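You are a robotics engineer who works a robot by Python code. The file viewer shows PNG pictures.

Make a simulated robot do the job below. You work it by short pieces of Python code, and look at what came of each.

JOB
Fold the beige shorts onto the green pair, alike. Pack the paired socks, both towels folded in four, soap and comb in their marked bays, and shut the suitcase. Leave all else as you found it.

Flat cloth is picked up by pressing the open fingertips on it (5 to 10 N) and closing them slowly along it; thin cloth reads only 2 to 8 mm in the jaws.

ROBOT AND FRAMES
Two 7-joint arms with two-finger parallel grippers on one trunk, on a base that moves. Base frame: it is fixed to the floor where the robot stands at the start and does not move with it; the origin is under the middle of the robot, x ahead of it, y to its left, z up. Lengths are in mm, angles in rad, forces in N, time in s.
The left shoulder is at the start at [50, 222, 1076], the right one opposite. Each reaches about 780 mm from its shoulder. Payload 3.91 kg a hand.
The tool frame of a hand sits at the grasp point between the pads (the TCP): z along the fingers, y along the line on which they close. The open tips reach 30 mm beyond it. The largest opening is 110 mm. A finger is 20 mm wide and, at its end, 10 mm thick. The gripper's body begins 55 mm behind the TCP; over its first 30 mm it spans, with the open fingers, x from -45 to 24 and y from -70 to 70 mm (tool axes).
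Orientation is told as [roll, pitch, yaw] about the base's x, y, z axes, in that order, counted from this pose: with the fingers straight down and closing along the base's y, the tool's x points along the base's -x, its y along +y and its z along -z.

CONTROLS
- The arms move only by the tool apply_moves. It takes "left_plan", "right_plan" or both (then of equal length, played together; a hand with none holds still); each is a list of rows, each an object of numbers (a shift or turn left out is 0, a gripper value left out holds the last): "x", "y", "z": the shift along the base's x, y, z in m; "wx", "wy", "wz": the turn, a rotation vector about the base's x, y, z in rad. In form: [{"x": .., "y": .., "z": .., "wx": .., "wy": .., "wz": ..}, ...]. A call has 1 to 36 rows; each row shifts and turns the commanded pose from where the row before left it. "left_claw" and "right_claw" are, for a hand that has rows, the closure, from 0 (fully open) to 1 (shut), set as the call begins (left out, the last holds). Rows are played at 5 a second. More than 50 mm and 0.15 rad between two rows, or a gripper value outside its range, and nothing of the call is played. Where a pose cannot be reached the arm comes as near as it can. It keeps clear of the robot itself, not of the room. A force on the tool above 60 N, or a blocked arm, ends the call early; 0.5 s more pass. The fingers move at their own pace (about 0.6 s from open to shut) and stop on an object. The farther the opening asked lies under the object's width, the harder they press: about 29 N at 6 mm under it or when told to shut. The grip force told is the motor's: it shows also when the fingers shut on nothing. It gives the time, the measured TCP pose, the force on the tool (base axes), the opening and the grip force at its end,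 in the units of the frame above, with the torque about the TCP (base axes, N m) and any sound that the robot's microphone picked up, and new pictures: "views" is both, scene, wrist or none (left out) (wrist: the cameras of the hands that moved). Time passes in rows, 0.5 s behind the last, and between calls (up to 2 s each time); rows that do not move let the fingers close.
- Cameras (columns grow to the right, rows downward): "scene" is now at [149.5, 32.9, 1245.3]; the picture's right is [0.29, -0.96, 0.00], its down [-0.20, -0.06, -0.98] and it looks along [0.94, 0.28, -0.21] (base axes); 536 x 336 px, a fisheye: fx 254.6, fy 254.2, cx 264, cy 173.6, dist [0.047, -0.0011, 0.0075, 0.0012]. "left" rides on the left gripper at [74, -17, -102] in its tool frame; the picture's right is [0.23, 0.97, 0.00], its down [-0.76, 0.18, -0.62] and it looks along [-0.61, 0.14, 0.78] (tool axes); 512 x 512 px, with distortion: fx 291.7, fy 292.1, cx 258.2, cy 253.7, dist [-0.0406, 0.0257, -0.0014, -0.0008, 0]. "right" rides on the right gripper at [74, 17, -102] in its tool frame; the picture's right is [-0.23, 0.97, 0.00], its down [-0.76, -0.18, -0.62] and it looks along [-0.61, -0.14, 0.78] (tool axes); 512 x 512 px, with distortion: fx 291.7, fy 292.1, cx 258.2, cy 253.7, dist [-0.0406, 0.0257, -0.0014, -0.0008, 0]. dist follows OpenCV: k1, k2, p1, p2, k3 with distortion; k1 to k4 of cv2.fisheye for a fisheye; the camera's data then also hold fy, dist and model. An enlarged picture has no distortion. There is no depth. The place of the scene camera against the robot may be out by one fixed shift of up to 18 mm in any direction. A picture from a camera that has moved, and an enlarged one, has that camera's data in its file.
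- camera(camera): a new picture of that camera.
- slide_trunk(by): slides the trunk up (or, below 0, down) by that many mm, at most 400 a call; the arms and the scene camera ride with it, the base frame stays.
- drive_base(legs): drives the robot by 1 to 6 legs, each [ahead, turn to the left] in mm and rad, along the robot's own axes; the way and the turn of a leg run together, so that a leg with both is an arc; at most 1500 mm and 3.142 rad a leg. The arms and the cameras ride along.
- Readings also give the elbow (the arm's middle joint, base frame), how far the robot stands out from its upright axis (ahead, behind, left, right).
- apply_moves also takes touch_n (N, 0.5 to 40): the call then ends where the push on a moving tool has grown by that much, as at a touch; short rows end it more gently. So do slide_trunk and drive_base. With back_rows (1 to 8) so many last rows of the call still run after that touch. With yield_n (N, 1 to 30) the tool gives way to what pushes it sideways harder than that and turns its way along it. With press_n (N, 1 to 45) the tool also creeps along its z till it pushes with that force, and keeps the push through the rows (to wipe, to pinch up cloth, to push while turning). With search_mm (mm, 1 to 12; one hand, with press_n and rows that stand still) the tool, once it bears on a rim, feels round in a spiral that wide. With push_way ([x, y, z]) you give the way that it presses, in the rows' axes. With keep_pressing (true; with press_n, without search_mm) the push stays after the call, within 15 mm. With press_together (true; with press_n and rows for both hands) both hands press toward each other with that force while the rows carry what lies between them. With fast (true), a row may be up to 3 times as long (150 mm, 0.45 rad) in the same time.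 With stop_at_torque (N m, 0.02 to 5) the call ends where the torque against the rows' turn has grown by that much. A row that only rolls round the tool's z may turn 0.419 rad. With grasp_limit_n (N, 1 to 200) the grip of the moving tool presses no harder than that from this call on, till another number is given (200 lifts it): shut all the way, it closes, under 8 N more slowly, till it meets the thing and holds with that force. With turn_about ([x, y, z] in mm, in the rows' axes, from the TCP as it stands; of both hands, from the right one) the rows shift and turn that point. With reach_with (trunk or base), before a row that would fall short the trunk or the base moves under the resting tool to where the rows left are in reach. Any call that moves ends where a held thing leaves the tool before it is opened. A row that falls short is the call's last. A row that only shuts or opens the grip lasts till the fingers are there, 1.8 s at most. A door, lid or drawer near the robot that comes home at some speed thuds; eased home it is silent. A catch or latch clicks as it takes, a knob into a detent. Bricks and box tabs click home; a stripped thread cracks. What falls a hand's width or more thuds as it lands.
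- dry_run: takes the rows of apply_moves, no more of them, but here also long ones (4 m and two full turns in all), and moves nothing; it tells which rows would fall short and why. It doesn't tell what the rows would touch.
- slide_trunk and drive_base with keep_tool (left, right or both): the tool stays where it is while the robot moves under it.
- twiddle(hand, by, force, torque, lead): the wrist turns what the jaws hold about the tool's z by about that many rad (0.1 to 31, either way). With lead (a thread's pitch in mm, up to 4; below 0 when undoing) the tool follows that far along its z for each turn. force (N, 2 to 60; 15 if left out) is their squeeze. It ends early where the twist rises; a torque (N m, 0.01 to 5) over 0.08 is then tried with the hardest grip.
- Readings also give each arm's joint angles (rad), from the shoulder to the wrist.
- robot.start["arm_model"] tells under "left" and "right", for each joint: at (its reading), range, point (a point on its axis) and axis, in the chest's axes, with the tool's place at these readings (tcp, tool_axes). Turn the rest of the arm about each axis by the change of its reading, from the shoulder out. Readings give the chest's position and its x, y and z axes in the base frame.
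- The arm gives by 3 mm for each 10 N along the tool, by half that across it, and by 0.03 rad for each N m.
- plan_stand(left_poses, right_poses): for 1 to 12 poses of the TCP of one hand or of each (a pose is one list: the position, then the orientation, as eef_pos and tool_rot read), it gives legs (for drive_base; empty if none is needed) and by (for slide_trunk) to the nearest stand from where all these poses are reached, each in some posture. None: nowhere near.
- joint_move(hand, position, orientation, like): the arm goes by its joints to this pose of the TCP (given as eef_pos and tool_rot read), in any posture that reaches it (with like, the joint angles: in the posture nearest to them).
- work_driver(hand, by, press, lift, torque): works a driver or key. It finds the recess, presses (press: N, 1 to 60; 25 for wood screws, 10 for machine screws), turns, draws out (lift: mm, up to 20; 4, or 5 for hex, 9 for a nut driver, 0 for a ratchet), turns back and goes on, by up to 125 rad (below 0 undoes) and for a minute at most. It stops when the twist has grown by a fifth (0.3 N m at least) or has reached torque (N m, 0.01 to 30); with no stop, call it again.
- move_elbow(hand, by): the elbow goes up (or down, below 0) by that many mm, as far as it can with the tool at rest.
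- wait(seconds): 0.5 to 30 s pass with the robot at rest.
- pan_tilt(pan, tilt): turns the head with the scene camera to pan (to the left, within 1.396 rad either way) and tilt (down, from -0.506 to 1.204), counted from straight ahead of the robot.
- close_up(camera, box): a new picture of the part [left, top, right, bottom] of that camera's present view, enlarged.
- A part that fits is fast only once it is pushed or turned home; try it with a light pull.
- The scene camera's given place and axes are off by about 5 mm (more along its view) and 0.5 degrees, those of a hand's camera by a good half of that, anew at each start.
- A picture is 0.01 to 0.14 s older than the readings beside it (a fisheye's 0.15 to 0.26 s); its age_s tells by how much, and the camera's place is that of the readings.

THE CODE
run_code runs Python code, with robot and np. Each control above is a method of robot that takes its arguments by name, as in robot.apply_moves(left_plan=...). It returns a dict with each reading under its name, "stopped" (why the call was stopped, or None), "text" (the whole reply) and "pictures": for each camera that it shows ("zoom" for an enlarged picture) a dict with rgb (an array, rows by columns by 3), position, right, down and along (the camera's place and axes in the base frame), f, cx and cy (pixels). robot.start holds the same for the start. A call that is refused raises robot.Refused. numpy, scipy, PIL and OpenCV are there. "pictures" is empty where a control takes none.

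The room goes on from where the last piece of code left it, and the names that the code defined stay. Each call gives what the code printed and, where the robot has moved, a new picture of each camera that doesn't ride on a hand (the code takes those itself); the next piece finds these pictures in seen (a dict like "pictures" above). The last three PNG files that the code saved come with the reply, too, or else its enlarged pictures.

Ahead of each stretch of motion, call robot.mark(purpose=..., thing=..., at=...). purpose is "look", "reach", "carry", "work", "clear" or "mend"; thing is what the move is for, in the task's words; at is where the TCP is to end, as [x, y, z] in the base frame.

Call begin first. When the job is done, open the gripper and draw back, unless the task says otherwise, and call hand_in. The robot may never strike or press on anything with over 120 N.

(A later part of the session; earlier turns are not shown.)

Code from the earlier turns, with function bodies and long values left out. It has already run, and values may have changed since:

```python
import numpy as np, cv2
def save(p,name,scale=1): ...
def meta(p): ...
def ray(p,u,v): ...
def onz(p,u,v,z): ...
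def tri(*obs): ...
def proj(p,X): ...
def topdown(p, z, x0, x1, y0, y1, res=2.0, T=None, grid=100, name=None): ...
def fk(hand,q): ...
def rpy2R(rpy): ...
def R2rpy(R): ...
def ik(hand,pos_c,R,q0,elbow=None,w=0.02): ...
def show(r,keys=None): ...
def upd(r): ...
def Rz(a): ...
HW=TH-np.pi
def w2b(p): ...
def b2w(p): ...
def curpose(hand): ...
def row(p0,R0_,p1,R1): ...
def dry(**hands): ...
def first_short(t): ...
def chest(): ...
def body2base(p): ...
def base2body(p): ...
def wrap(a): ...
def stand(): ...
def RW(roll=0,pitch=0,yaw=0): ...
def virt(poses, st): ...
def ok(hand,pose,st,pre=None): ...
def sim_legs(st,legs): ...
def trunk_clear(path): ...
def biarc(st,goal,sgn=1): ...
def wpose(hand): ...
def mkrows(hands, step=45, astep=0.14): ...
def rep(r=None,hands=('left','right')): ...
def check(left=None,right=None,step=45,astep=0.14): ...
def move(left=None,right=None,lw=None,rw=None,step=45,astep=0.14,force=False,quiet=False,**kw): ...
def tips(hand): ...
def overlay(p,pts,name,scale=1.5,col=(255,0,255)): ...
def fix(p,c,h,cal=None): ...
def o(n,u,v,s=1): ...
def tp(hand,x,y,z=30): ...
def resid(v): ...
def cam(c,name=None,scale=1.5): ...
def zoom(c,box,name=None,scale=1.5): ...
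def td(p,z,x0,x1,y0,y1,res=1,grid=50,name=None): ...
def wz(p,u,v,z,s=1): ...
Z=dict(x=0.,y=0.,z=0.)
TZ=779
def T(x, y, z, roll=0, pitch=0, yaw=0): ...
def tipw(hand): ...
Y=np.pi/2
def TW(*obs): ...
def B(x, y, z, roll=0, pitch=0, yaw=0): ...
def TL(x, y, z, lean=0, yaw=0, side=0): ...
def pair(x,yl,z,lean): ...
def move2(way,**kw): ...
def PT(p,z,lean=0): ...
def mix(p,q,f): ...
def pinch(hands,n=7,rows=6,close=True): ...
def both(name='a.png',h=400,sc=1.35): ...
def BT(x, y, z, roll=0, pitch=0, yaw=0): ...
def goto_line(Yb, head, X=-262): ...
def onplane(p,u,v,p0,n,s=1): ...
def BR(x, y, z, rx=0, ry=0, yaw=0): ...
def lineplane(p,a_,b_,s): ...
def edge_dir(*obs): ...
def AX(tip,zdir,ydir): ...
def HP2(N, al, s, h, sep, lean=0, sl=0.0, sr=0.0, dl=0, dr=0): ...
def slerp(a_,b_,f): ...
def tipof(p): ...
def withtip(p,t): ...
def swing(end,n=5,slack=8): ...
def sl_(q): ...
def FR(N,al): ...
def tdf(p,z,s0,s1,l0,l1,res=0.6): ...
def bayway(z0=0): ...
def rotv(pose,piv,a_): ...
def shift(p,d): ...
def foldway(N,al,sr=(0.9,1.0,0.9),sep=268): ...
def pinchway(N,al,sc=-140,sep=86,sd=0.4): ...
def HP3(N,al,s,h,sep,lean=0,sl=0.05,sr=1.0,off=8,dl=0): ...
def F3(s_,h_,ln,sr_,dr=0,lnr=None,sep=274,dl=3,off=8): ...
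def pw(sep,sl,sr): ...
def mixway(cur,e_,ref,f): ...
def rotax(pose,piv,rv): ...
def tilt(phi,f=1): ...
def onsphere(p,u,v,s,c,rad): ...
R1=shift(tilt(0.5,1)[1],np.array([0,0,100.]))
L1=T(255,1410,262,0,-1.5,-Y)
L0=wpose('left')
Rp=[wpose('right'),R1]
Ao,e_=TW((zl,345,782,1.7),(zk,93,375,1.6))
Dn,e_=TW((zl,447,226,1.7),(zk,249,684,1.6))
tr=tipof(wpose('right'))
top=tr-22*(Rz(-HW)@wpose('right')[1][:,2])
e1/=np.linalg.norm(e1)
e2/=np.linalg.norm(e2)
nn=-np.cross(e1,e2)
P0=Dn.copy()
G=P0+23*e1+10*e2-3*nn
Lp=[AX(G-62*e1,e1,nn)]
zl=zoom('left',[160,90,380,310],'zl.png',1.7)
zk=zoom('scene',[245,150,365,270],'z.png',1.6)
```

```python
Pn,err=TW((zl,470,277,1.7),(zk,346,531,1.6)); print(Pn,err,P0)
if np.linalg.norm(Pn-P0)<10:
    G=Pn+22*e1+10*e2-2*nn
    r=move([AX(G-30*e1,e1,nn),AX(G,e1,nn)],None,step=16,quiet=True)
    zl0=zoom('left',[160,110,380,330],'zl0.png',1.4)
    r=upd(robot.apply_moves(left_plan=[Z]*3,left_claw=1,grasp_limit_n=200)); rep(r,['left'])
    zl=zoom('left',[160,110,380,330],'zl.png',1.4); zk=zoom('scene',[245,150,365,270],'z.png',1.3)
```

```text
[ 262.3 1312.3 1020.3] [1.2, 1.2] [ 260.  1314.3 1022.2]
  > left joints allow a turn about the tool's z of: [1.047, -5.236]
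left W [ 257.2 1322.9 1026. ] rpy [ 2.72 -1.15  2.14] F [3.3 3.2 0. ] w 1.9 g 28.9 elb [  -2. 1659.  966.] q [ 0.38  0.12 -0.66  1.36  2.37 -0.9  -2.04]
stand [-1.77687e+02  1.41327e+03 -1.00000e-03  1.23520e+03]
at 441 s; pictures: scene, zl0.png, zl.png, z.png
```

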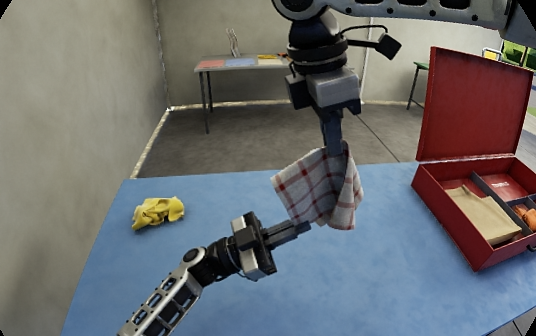

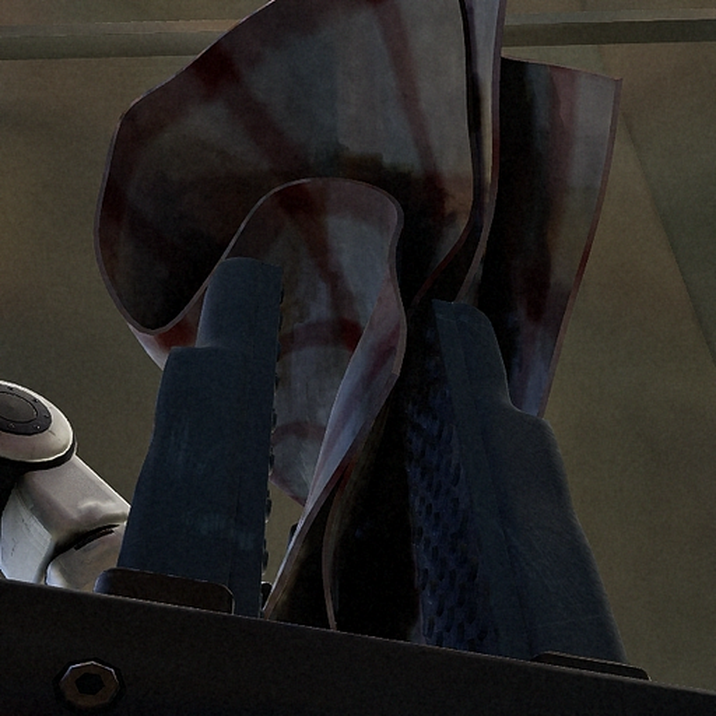

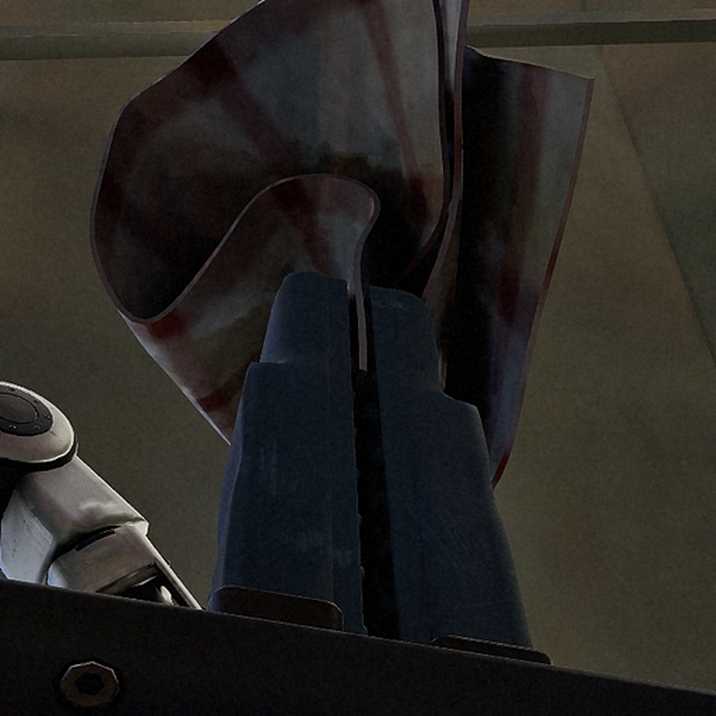

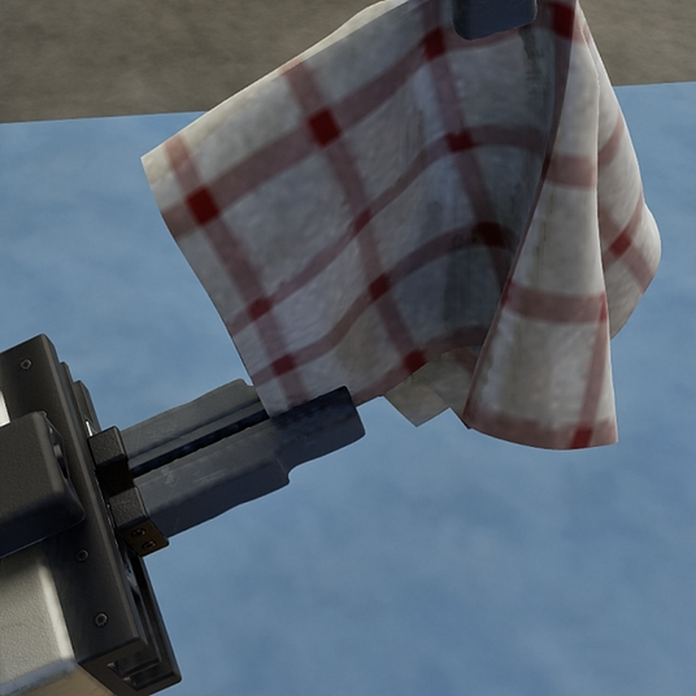

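```python
L0,R0_=wpose('left'),wpose('right'); Le=TL(255,1400,470,0.1,-Y+0.2,0.0)
Lp=[withtip(slerp(L0,Le,f),[x,y,TZ+h]) for f,x,y,h in [(0.3,255,1365,295),(0.7,255,1402,395),(1,255,1400,470)]]
Rp=[TL(270,1262,378,0.05,Y,0.1),TL(270,1275,352,0.05,Y,0.5),TL(265,1318,338,0.05,Y,0.85)]
Rl=[TL(258,1265,330,0.05,Y,0.85),TL(235,1160,235,0,Y,0.8)]
print(check(Lp+[Le,Le],Rp+Rl))
r=move(Lp,Rp,step=35,astep=0.14,quiet=True)
r=move(None,[shift(Rp[-1],np.array([0,-4,3.]))],rw=34,step=1.7,quiet=True)
r=move(None,Rl,step=[22,40])
zt=zoom('scene',[170,70,390,290],'z0.png',1.7); l,rr=both()
```

```text
every row is in reach
  > right joints allow a turn about the tool's z of: [4.538, -1.571]
right W [ 234.5 1138.3 1035. ] rpy [-0.   -0.8   1.57] F [0.4 2.2 3. ] w 33.8 g 0.0 elb [ -30.  909. 1236.] q [ 1.63  1.3  -1.87  1.71  2.38 -1.12 -1.46]
stand [-1.776670e+02  1.413368e+03 -1.000000e-03  1.235800e+03]
at 449 s; pictures: scene, z0.png, a.png
```

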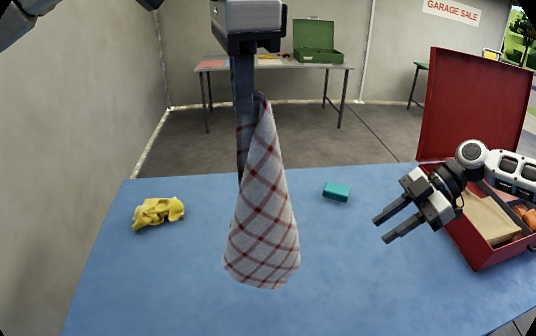

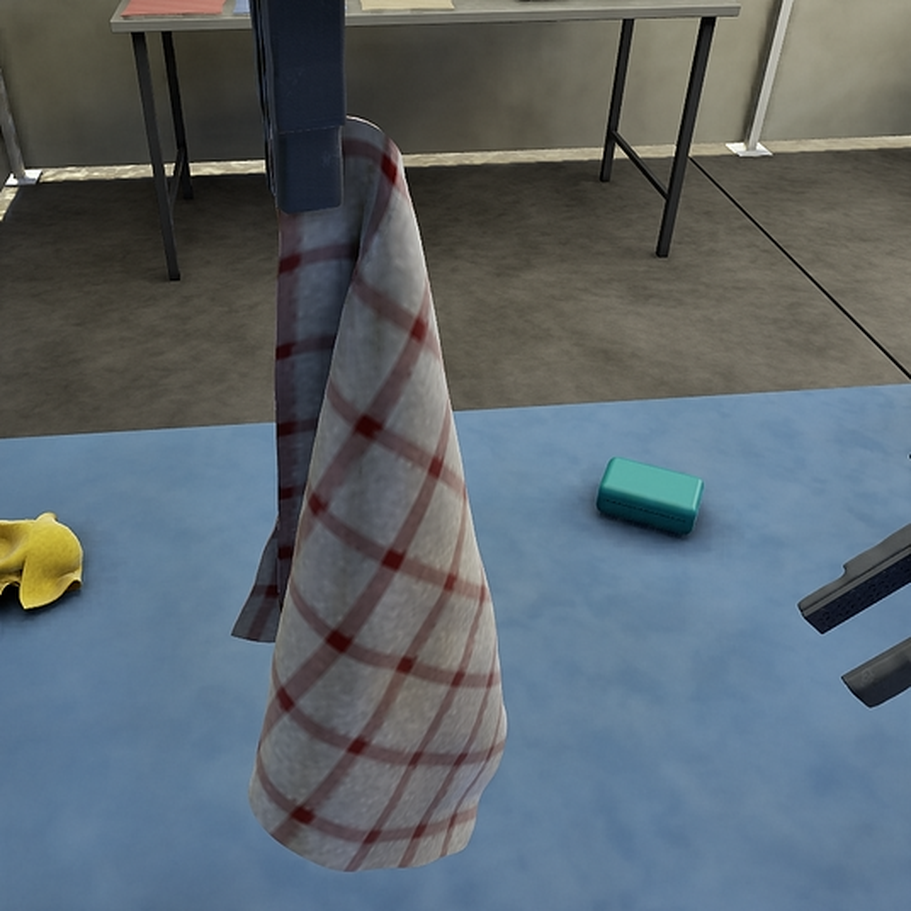

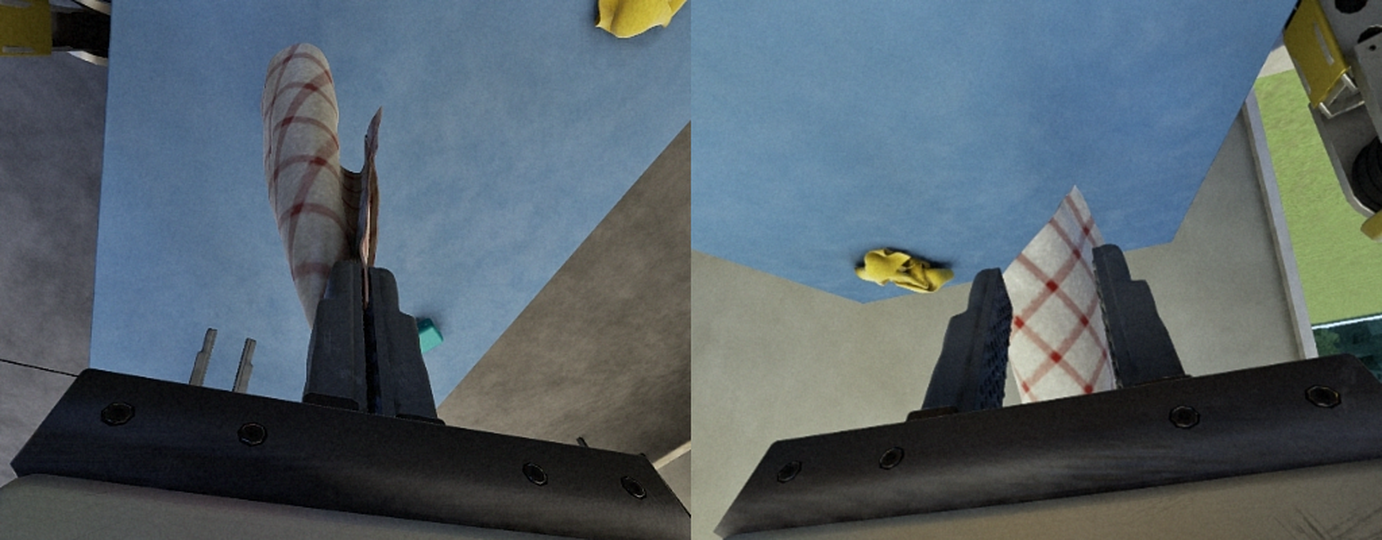

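```python
C_,err=TW((zt,232,635,1.7),(l,381,108,1.35)); print(C_,err,C_[2]-TZ)
print(edge_dir((zt,(232,635),(274,642),1.7),(l,(381,108),(364,150),1.35)))
print('lowest',TW((rr,1075-691,186,1.35),(zt,465,850,1.7)))
zl=zoom('left',[180,20,340,220],'zl.png',1.5)
print(tipof(wpose('left')))
```

```text
[ 285.5 1440.4 1009.2] [4.1, 4.1] 230.20000000000005
[-0.14  0.86  0.5 ]
lowest (array([ 219.3, 1330.8,  895.1]), [2.5, 2.5])
[ 255.14412418 1400.02301588 1248.75526283]
at 451 s; pictures: zl.png
```

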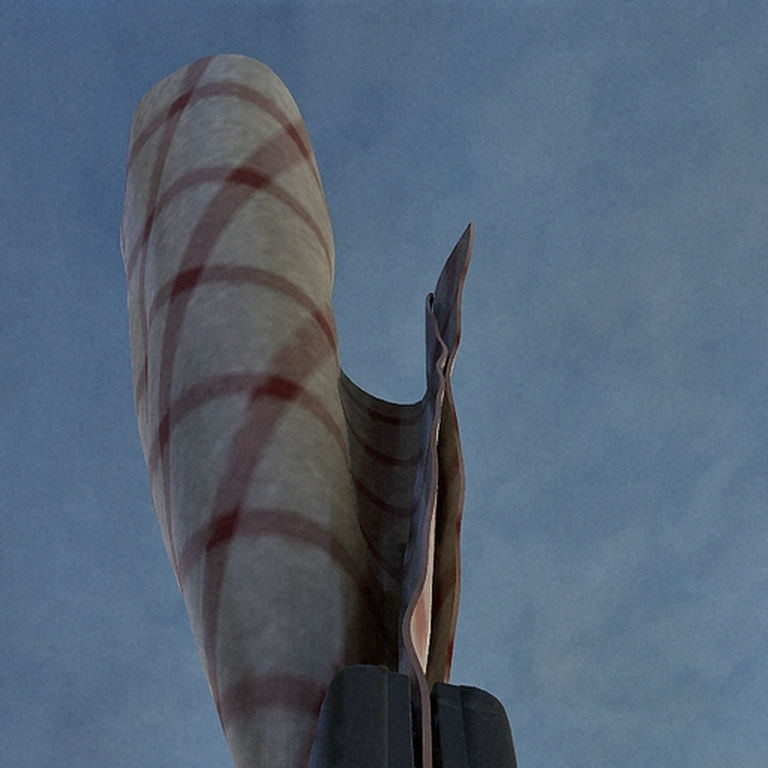

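```python
zk=zoom('scene',[205,165,285,245],'z.png',1.6); zl=zoom('left',[235,55,315,195],'zl.png',1.7)
```

```text
at 452 s; pictures: z.png, zl.png
```

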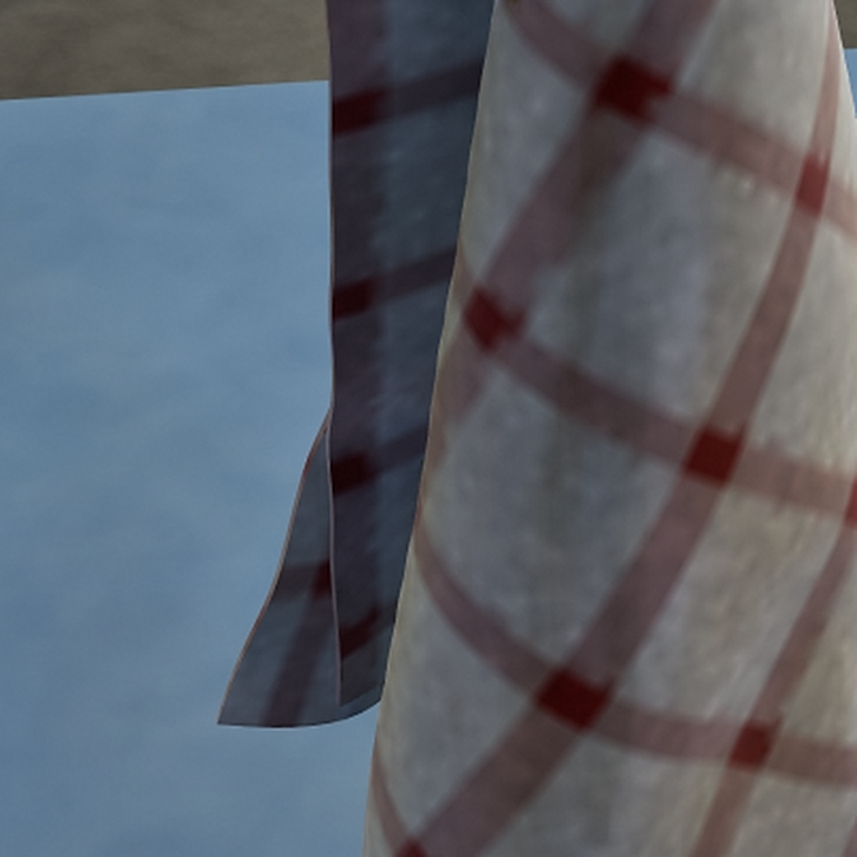

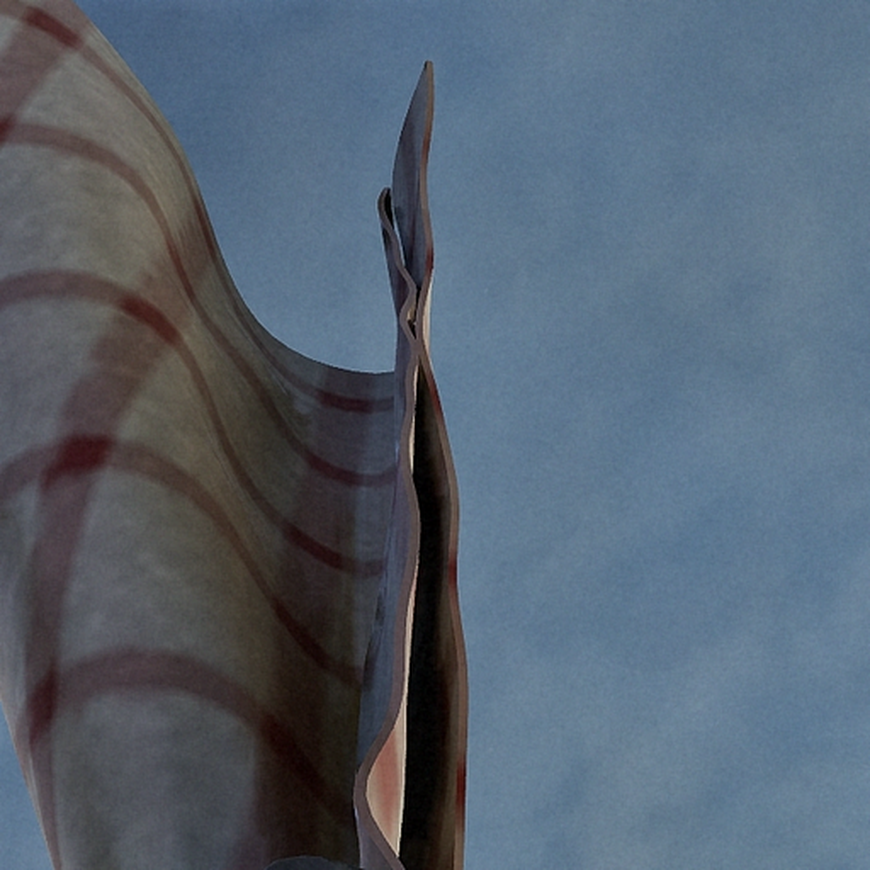

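```python
A_,ea=TW((zk,218,723,1.6),(zl,429,62,1.7)); C_,ec=TW((zk,340,706,1.6),(zl,386,190,1.7)); print(A_,ea,C_,ec)
print(edge_dir((zk,(218,723),(310,726),1.6),(zl,(429,62),(396,160),1.7)))
Lp=[TL(250,1415,472,0.08,-2.2,0),TL(245,1430,474,0.05,-3.1,-0.03),TL(240,1440,475,0.05,-4.0,-0.05)]
Rp=[slerp(wpose('right'),TL(250,1250,250,0,Y,1.35),f) for f in (0.2,0.6,1)]
print(check(Lp,Rp))
r=move(Lp,Rp,rw=28,step=35,astep=0.11)
zk=zoom('scene',[200,130,340,270],'z.png',1.6); zl=zoom('left',[180,20,360,220],'zl.png',1.6); zr=zoom('right',[140,90,380,330],'zr.png',1.6)
```

```text
[ 272.1 1443.7 1012.3] [2.3, 2.3] [ 273.8 1423.1 1011.9] [2.4, 2.4]
[-0.13  0.94  0.32]
every row is in reach
  > left joints allow a turn about the tool's z of: [0.175, -6.283]
  > right joints allow a turn about the tool's z of: [4.712, -1.396]
left W [ 238.4 1440.6 1283.9] rpy [-0.    0.07  2.28] F [-0.4  5.  -0.5] w 1.9 g 29.4 elb [ 132. 1701. 1367.] q [ 2.02  0.29 -1.38  1.44  1.95 -1.86 -2.74]
right W [ 249.6 1220.4 1035. ] rpy [-0.01 -1.35  1.59] F [2.3 1.4 2.4] w 27.9 g 0.0 elb [  -3.  930. 1166.] q [ 1.04  1.13 -1.39  1.59  2.82 -1.07 -1.8 ]
stand [-1.776670e+02  1.413368e+03 -1.000000e-03  1.236200e+03]
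at 459 s; pictures: scene, z.png, zl.png, zr.png
```

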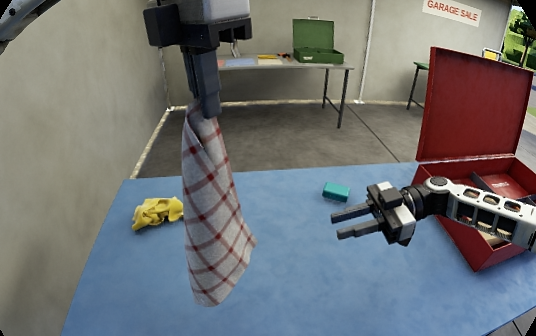

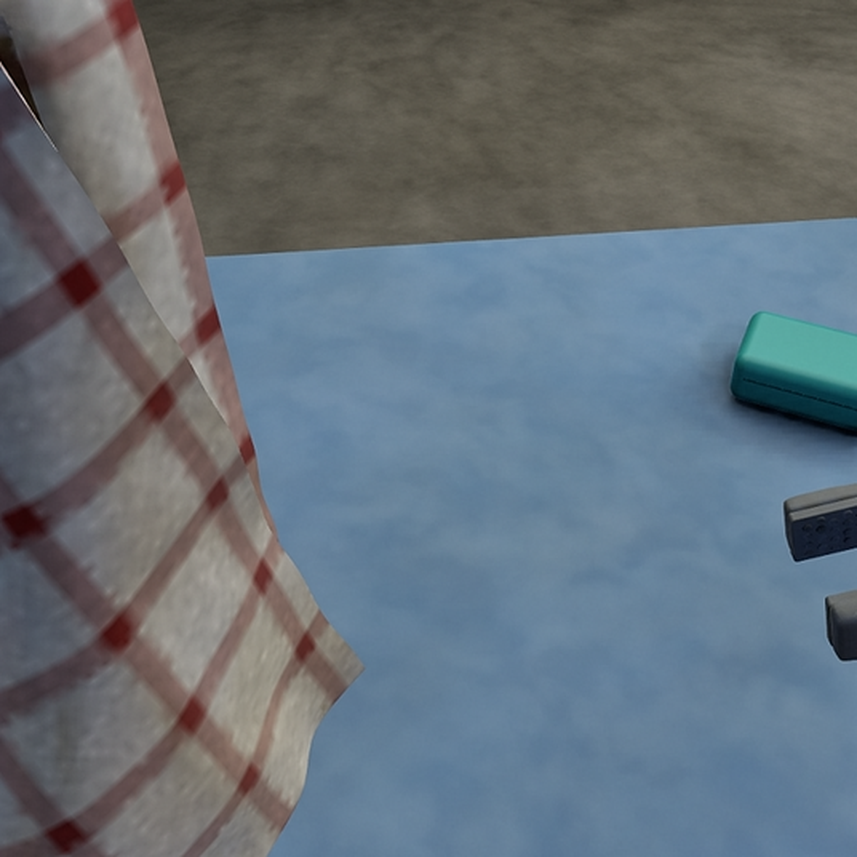

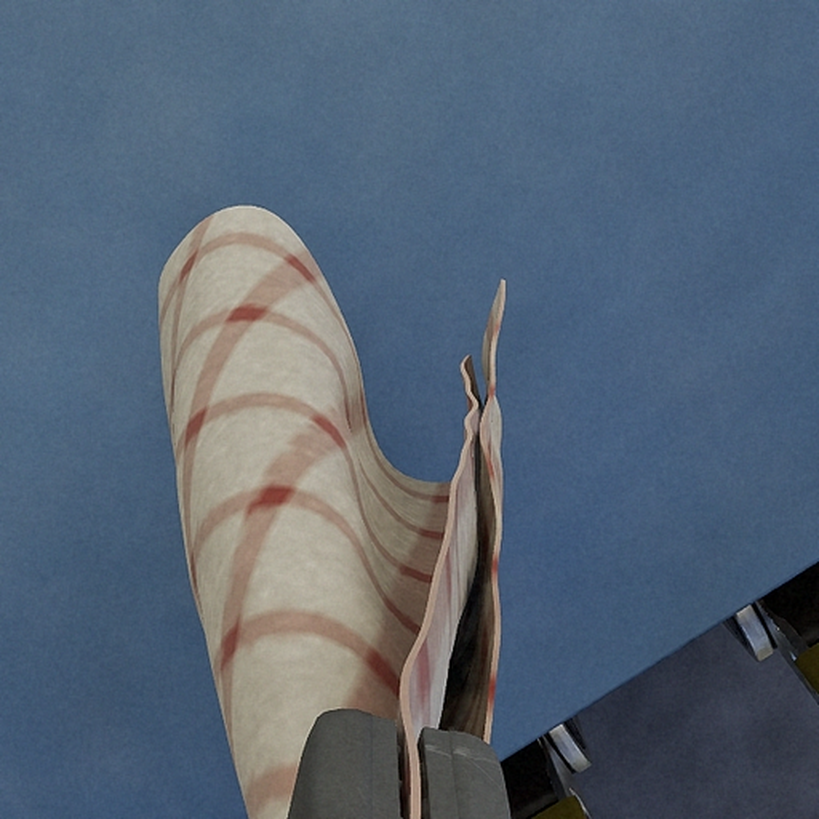

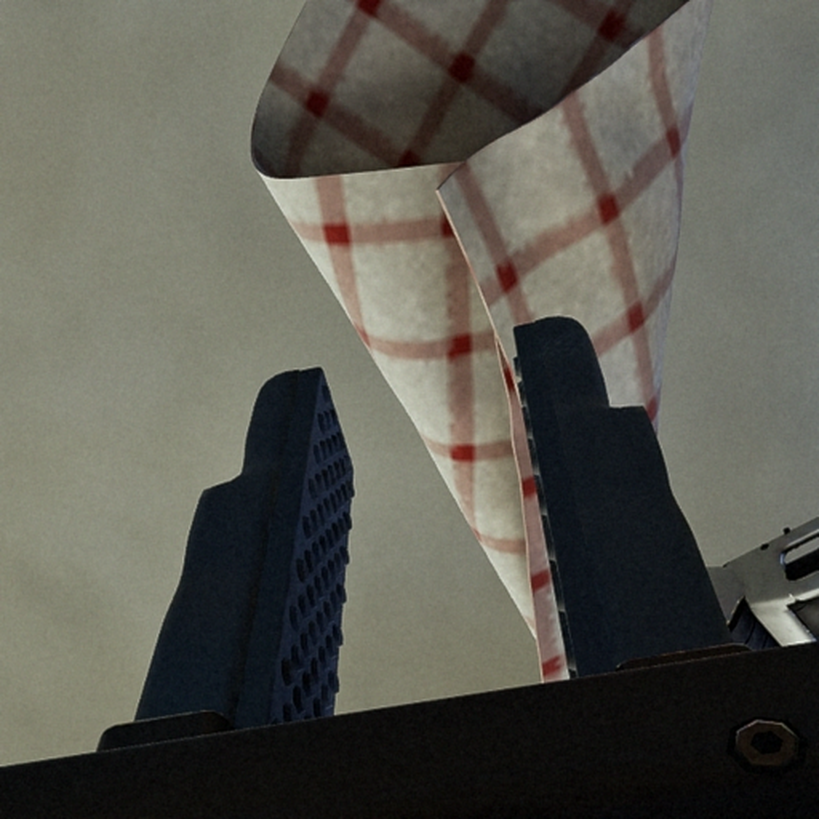

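```python
P0,ea=TW((zk,365,669,1.6),(zl,503,280,1.6),(zr,439,190,1.6)); print(P0,ea)
e1=edge_dir((zk,(365,669),(325,715),1.6),(zl,(503,280),(486,345),1.6),(zr,(439,190),(490,143),1.6)); e1=e1*np.sign(e1[1])
e2=edge_dir((zk,(365,669),(318,607),1.6),(zl,(503,280),(497,400),1.6),(zr,(439,190),(472,270),1.6)); e2=e2*np.sign(e2[2]); print(e1,e2,e1@e2)
nn=np.cross(e1,e2); nn/=np.linalg.norm(nn); print(nn)
top=tipof(wpose('left'))
for c_ in onsphere(zl,468,356,1.6,top,236): print('C',c_,(c_-P0)@np.array([e1,e2,nn]).T)
```

```text
[ 247.5 1385.  1010.7] [4.6, 4.6, 0.4]
[-0.64  0.71 -0.29] [-0.2   0.29  0.94] 0.06130000000000001
[ 0.75085253  0.65903171 -0.04356244]
C [ 312.  1406.  1476.3] [-161.394       430.854        41.98698407]
C [ 239.5 1407.9 1020. ] [18.682      16.983       8.67987523]
at 459 s; pictures: none, as the robot has not moved
```

```python
e1=np.array([-0.50,0.82,-0.28]); e1/=np.linalg.norm(e1); e2=np.array([-0.18,0.24,0.95]); e2-=e1*(e1@e2); e2/=np.linalg.norm(e2); nn=np.cross(e1,e2); print(nn)
G=P0+22*e1+7*e2
Rp=[slerp(wpose('right'),AX(G-100*e1,e1,-nn),0.65),AX(G-65*e1,e1,-nn)]
print(check(None,Rp+[AX(G,e1,-nn)]))
r=move(None,Rp,step=30,astep=0.12)
zk=zoom('scene',[220,190,320,290],'z.png',1.5); zl=zoom('left',[200,0,380,200],'zl.png',1.5); zr=zoom('right',[150,90,370,310],'zr.png',1.6)
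```

```text
[0.84923663 0.52728542 0.02769904]
every row is in reach
  > right joints allow a turn about the tool's z of: [4.887, -1.396]
right W [ 282.4 1326.8 1038. ] rpy [-0.09 -1.29  2.21] F [2.7 0.2 4.5] w 27.9 g 0.1 elb [ 114. 1058. 1124.] q [ 1.11  0.52 -1.2   1.05  2.45 -1.62 -1.7 ]
stand [-1.77687e+02  1.41327e+03 -1.00000e-03  1.23560e+03]
at 463 s; pictures: scene, z.png, zl.png, zr.png
```

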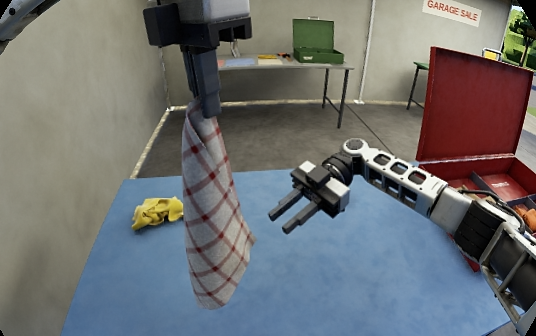

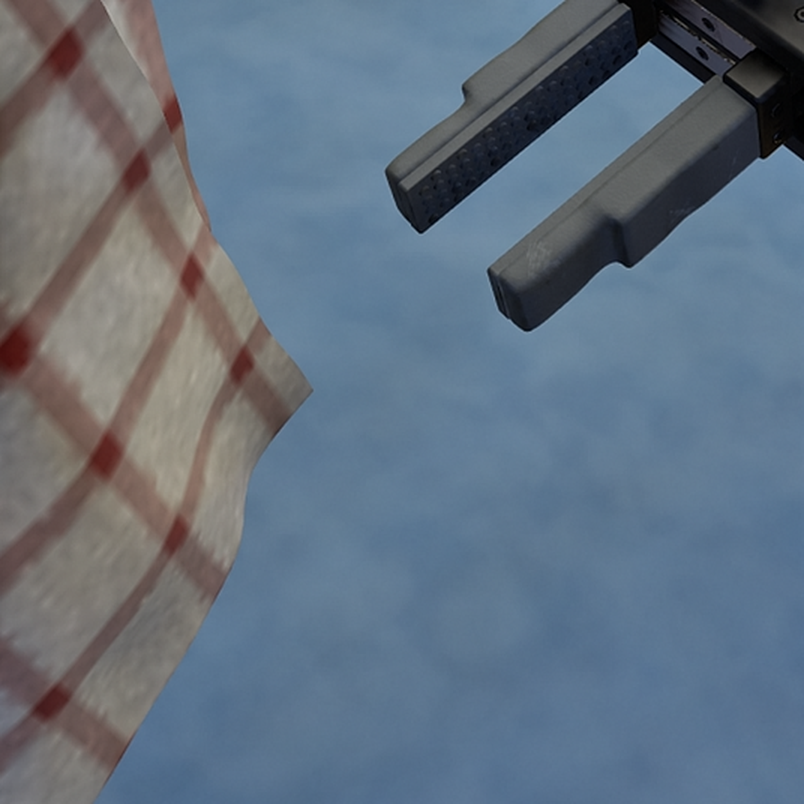

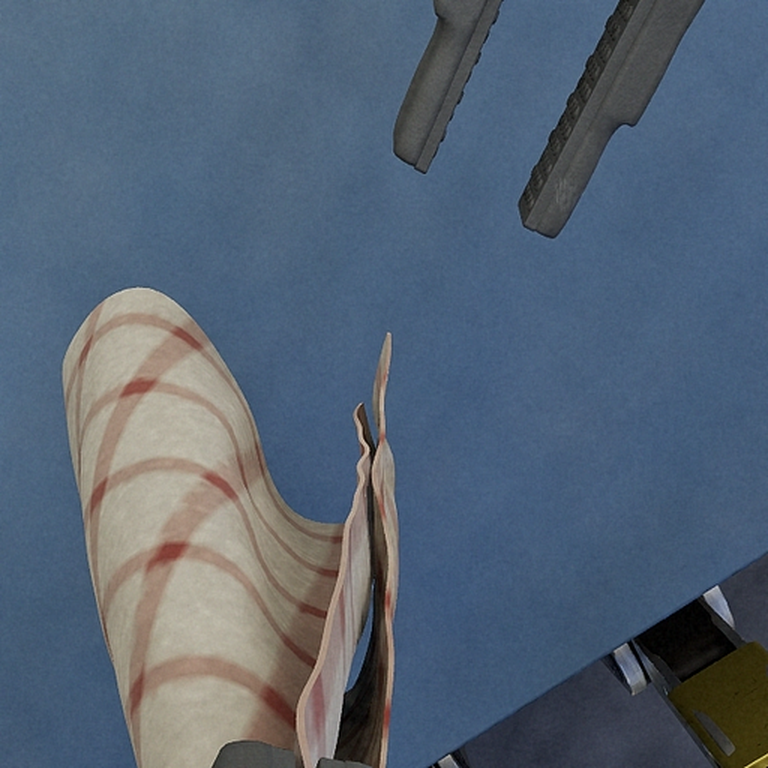

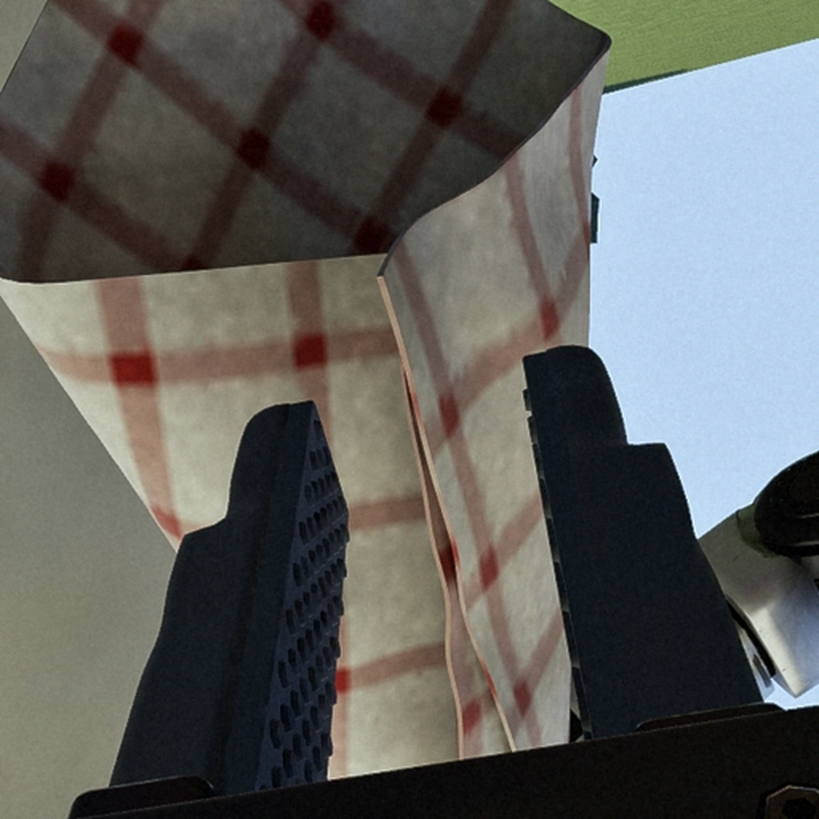

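```python
Pn,ea=TW((zk,313,390,1.5),(zl,389,333,1.5),(zr,381,277,1.6)); print(Pn,ea,P0)
Pn2,ea=TW((zl,389,333,1.5),(zr,381,277,1.6)); print(Pn2,ea)
Cn,ea=TW((zl,361,404,1.5),(zr,405,372,1.6)); print(Cn,ea,(Cn-Pn2)@np.array([e1,e2,nn]).T)
```

```text
[ 251.5 1386.2 1009.5] [4.8, 3.9, 2.4] [ 247.5 1385.  1010.7]
[ 251.1 1390.4 1010.3] [1.0, 1.0]
[ 242.6 1407.2 1029.8] [0.3, 0.3] [12.56097661 23.92089883  2.18001511]
at 463 s; pictures: none, as the robot has not moved
```

```python
Pm=np.array([251,1389,1010.]); G=Pm+24*e1+7.5*e2-2*nn
r=move(None,[AX(G-35*e1,e1,-nn),AX(G,e1,-nn)],step=18,quiet=True)
zr0=zoom('right',[150,110,370,330],'zr0.png',1.3)
r=upd(robot.apply_moves(right_plan=[Z]*3,right_claw=1,grasp_limit_n=200)); rep(r,['right'])
zr=zoom('right',[150,110,370,330],'zr.png',1.3); zl=zoom('left',[200,0,380,200],'zl.png',1.3)
```

```text
> right joints allow a turn about the tool's z of: [4.887, -1.396]
right W [ 251.6 1384.3 1018.6] rpy [-0.11 -1.28  2.22] F [2.1 2.  3.9] w 2.5 g 28.8 elb [ 110. 1065. 1107.] q [ 1.05  0.5  -1.24  1.22  2.42 -1.42 -1.66]
stand [-1.77687e+02  1.41327e+03 -1.00000e-03  1.23560e+03]
at 467 s; pictures: scene, zr0.png, zr.png, zl.png
```

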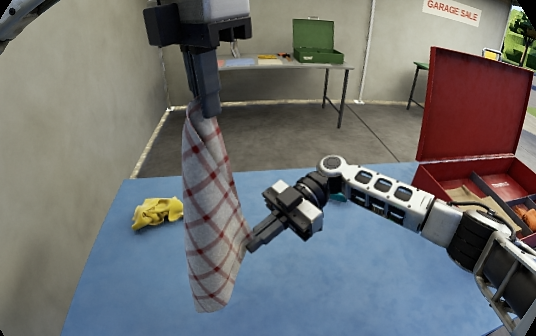

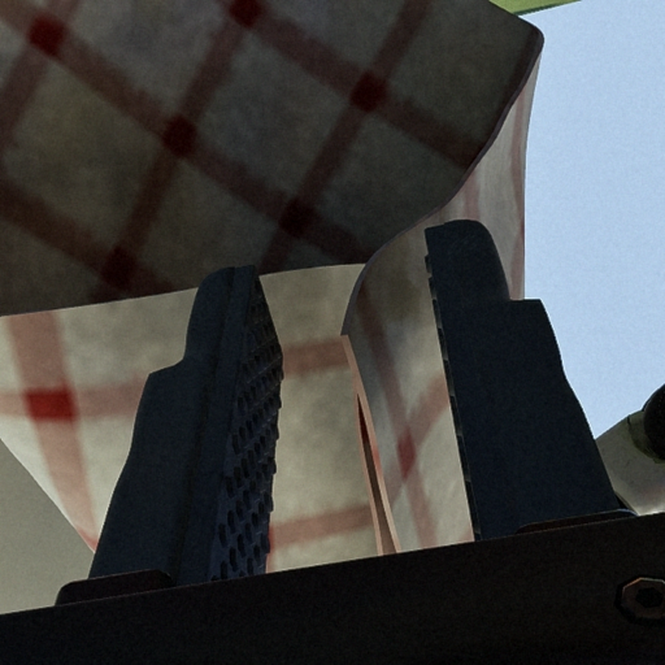

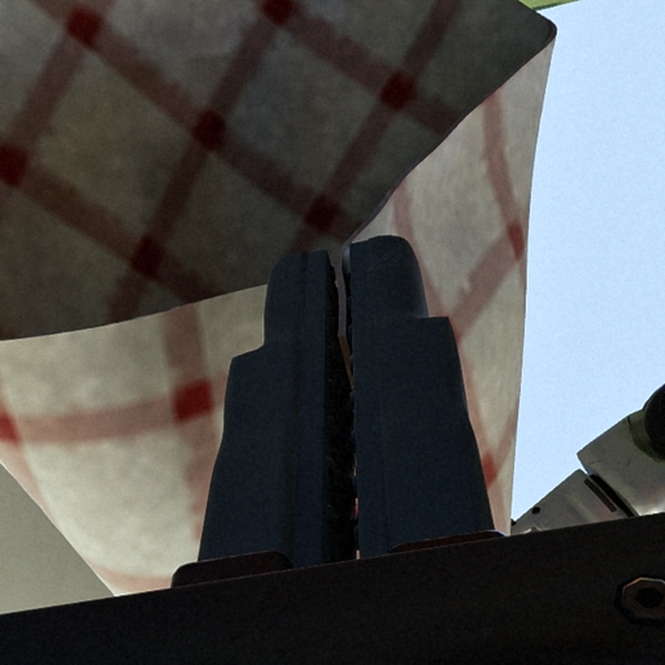

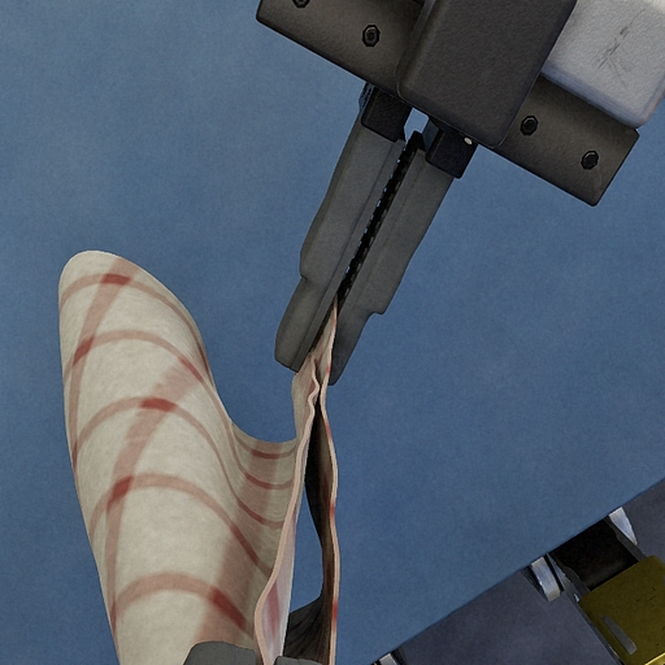

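```python
def foldway2(N,al,sep=282,sl=0.05,sr=0.08):
    return [HP2(N,al,s_,h_,sep,ln,sl,sr) for s_,h_,ln in [(0,262,0.25),(-10,230,0.22),(-72,212,0.2),(-120,188,0.15),(-168,154,0.1),(-212,120,0),(-200,103,-0.15),(-160,77,-0.3),(-125,45,-0.42),(-84,13,-0.52),(-70,100,-0.1)]]
def pw2(N,al,sl=0.5,sr=0.25):
    M=np.array(N)-115*np.array([np.cos(al),np.sin(al)]); a2=al-Y
    return [HP2(M,a2+0.8,0,110,290,0,0.2,0.2),HP2(M,a2+0.25,0,85,190,0,sl,sr),HP2(M,a2,0,50,120,0,sl,sr),HP2(M,a2,0,6,102,0,sl,sr),HP2(M,a2,0,150,102,0,sl,sr)]
s0_=stand()
for al_,N_ in [(0.45,(320,1430)),(0.55,(320,1440)),(0.7,(315,1460)),(0.7,(315,1500))]:
  for cz in [1135,1085]:
    st=(s0_[0],s0_[1],s0_[2],cz); w_=foldway2(N_,al_)
    pre=[(TL(250,1440,400+cz-1135,0.1,-2.7,0),TL(290,1300,200+cz-1135,0.1,Y+0.5,0.8))]
    t1=dry(left=virt([x[0] for x in pre+w_],st),right=virt([x[1] for x in pre+w_],st))[:130]
    w_=pre+w_[-1:]+pw2(N_,al_); t2=dry(left=virt([x[0] for x in w_],st),right=virt([x[1] for x in w_],st))[:130]
    print(al_,N_,cz,t1,'\n      pinch',t2)
```

```text
0.45 (320, 1430) 1135 every row is in reach 
      pinch every row is in reach
0.45 (320, 1430) 1085 every row is in reach 
      pinch every row is in reach
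0.55 (320, 1440) 1135 every row is in reach 
      pinch every row is in reach
0.55 (320, 1440) 1085 every row is in reach 
      pinch every row is in reach
0.7 (315, 1460) 1135 right hand would fall short: row 11 (row 11: the arm is stretched; short by 18.0 mm and 0.035 rad; another posture of the arm reac 
      pinch every row is in reach
0.7 (315, 1460) 1085 right hand would fall short: row 11 (row 11: the arm is stretched; short by 9.0 mm and 0.017 rad; another posture of the arm reach 
      pinch every row is in reach
0.7 (315, 1500) 1135 right hand would fall short: row 11, 12 (row 11: the arm is stretched; short by 28.0 mm and 0.052 rad; another posture of the arm  
      pinch every row is in reach
0.7 (315, 1500) 1085 right hand would fall short: row 11 (row 11: the arm is stretched; short by 19.0 mm and 0.035 rad; another posture of the arm reac 
      pinch every row is in reach
at 467 s; pictures: scene
```

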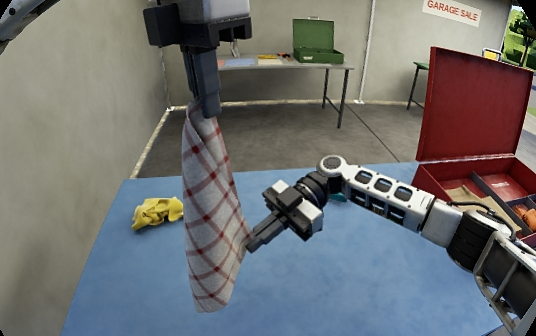

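```python
al=0.55; N1=(320,1440); d3=np.array([np.cos(al),np.sin(al),0]); l3=np.array([-d3[1],d3[0],0])
end=HP2(N1,al,0,378,282,0.25,0.05,0.08); R0_=wpose('right')
Lp=[TL(250,1465,455,0.08,-3.1,-0.03),TL(255,1500,425,0.12,-2.1,0),TL(255,1540,392,0.2,-1.2,0.03)]
Rp=[withtip(slerp(R0_,end[1],f),[x,y,TZ+h]) for f,x,y,h in [(0.2,262,1380,250),(0.55,310,1345,295),(0.88,365,1337,355)]]
robot.mark(purpose='work',thing='checked towel, spreading it between both hands',at=w2b(end[0][0]).tolist())
r=move(Lp,Rp,step=35,astep=0.14)
zt=zoom('scene',[130,40,426,336],'z0.png',1.7); l,rr=both()
```

```text
> left joints allow a turn about the tool's z of: [2.967, -3.316]
  > right joints allow a turn about the tool's z of: [4.363, -1.571]
left W [ 249.6 1538.7 1199.6] rpy [ 0.2  -0.05 -1.21] F [ 0.8  3.  -0.5] w 1.9 g 29.1 elb [  85. 1793. 1375.] q [ 2.17  0.62 -1.79  1.85  1.87 -1.52 -0.02]
right W [ 361.9 1327.4 1163.4] rpy [-0.23 -0.22  2.15] F [-1.3  5.   2.9] w 2.5 g 29.4 elb [ 145. 1077. 1277.] q [ 1.71  0.46 -1.42  1.27  1.78 -1.53 -1.28]
stand [-1.776090e+02  1.413152e+03 -1.000000e-03  1.235800e+03]
at 472 s; pictures: scene, z0.png, a.png
```

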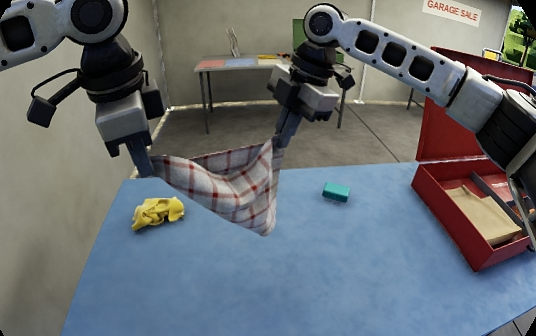

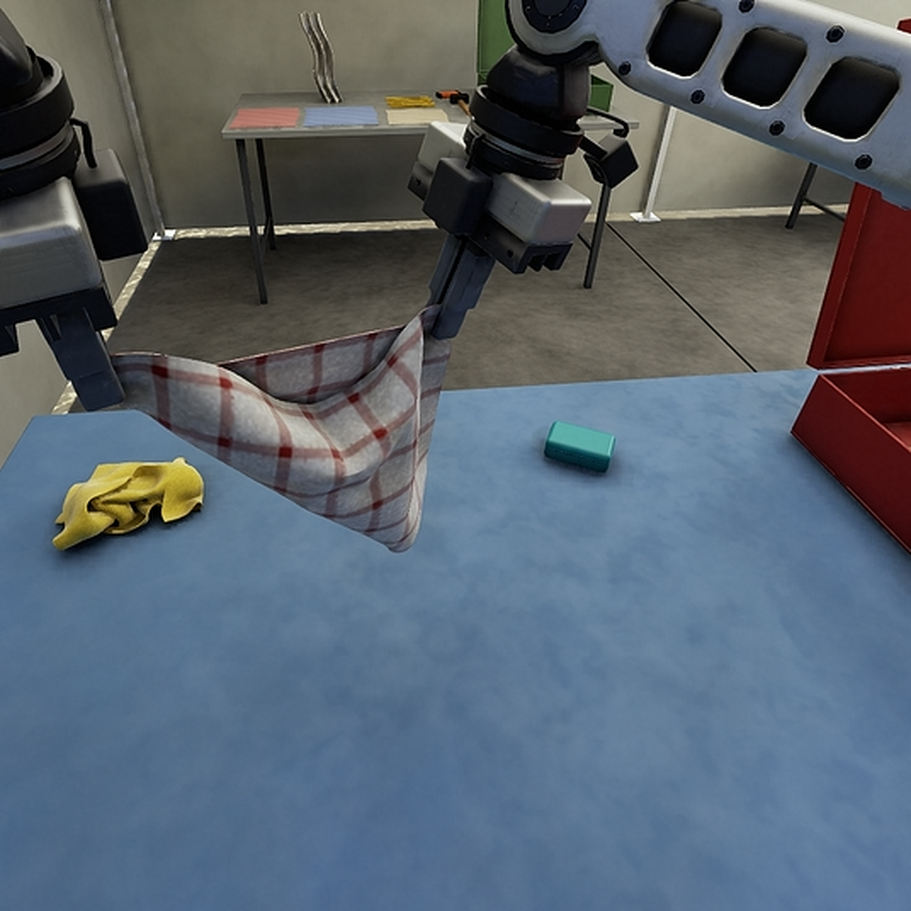

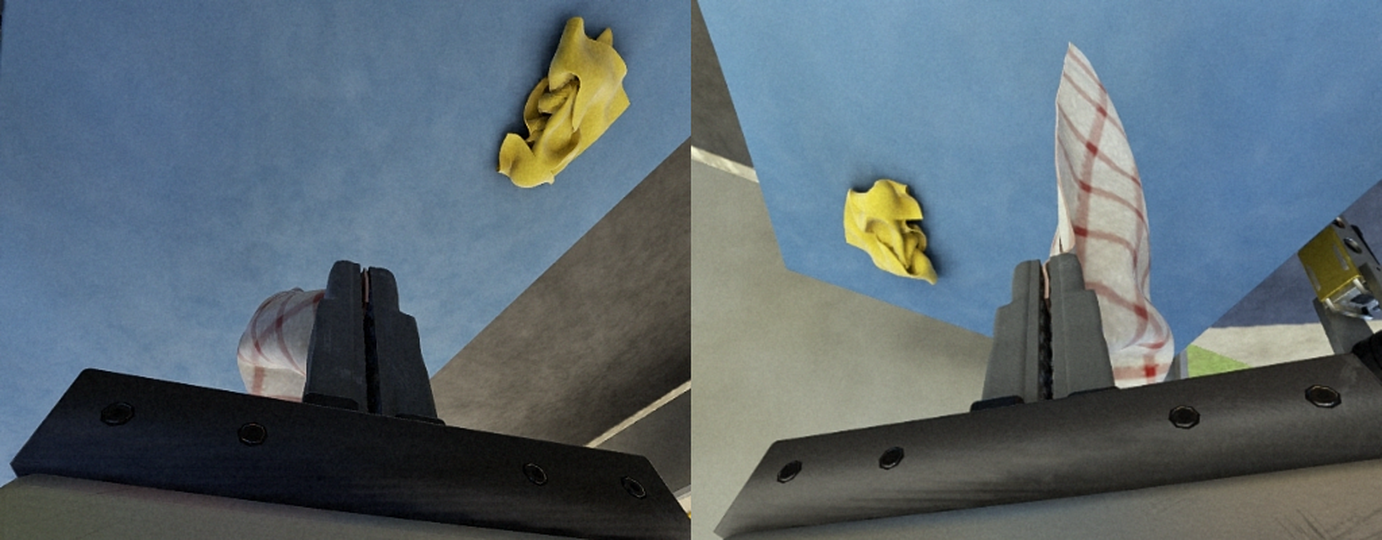

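```python
tl,tr=tipof(wpose('left')),tipof(wpose('right')); u=(tr-tl)/np.linalg.norm(tr-tl); print(np.linalg.norm(tr-tl))
r=move(None,[shift(wpose('right'),26*u)],step=4,touch_n=22)
rep(None,['left'])
zt=zoom('scene',[130,40,426,336],'z0.png',1.7); l,rr=both()
```

```text
232.91338476757585
  > right joints allow a turn about the tool's z of: [4.712, -1.571]
right W [ 372.3 1309.2 1158.7] rpy [-0.23 -0.23  2.16] F [-5.5 11.1  2.7] w 2.5 g 29.0 elb [ 142. 1072. 1276.] q [ 1.71  0.48 -1.45  1.22  1.81 -1.52 -1.36]
stand [-1.77687e+02  1.41327e+03 -1.00000e-03  1.23490e+03]
left W [ 250.6 1536.2 1199.7] rpy [ 0.2  -0.06 -1.21] F [ 3.7 -5.2 -2.6] w 1.9 g 29.2 elb [  84. 1792. 1374.] q [ 2.17  0.62 -1.79  1.85  1.87 -1.51 -0.03]
stand [-1.77687e+02  1.41327e+03 -1.00000e-03  1.23490e+03]
at 475 s; pictures: scene, z0.png, a.png
```

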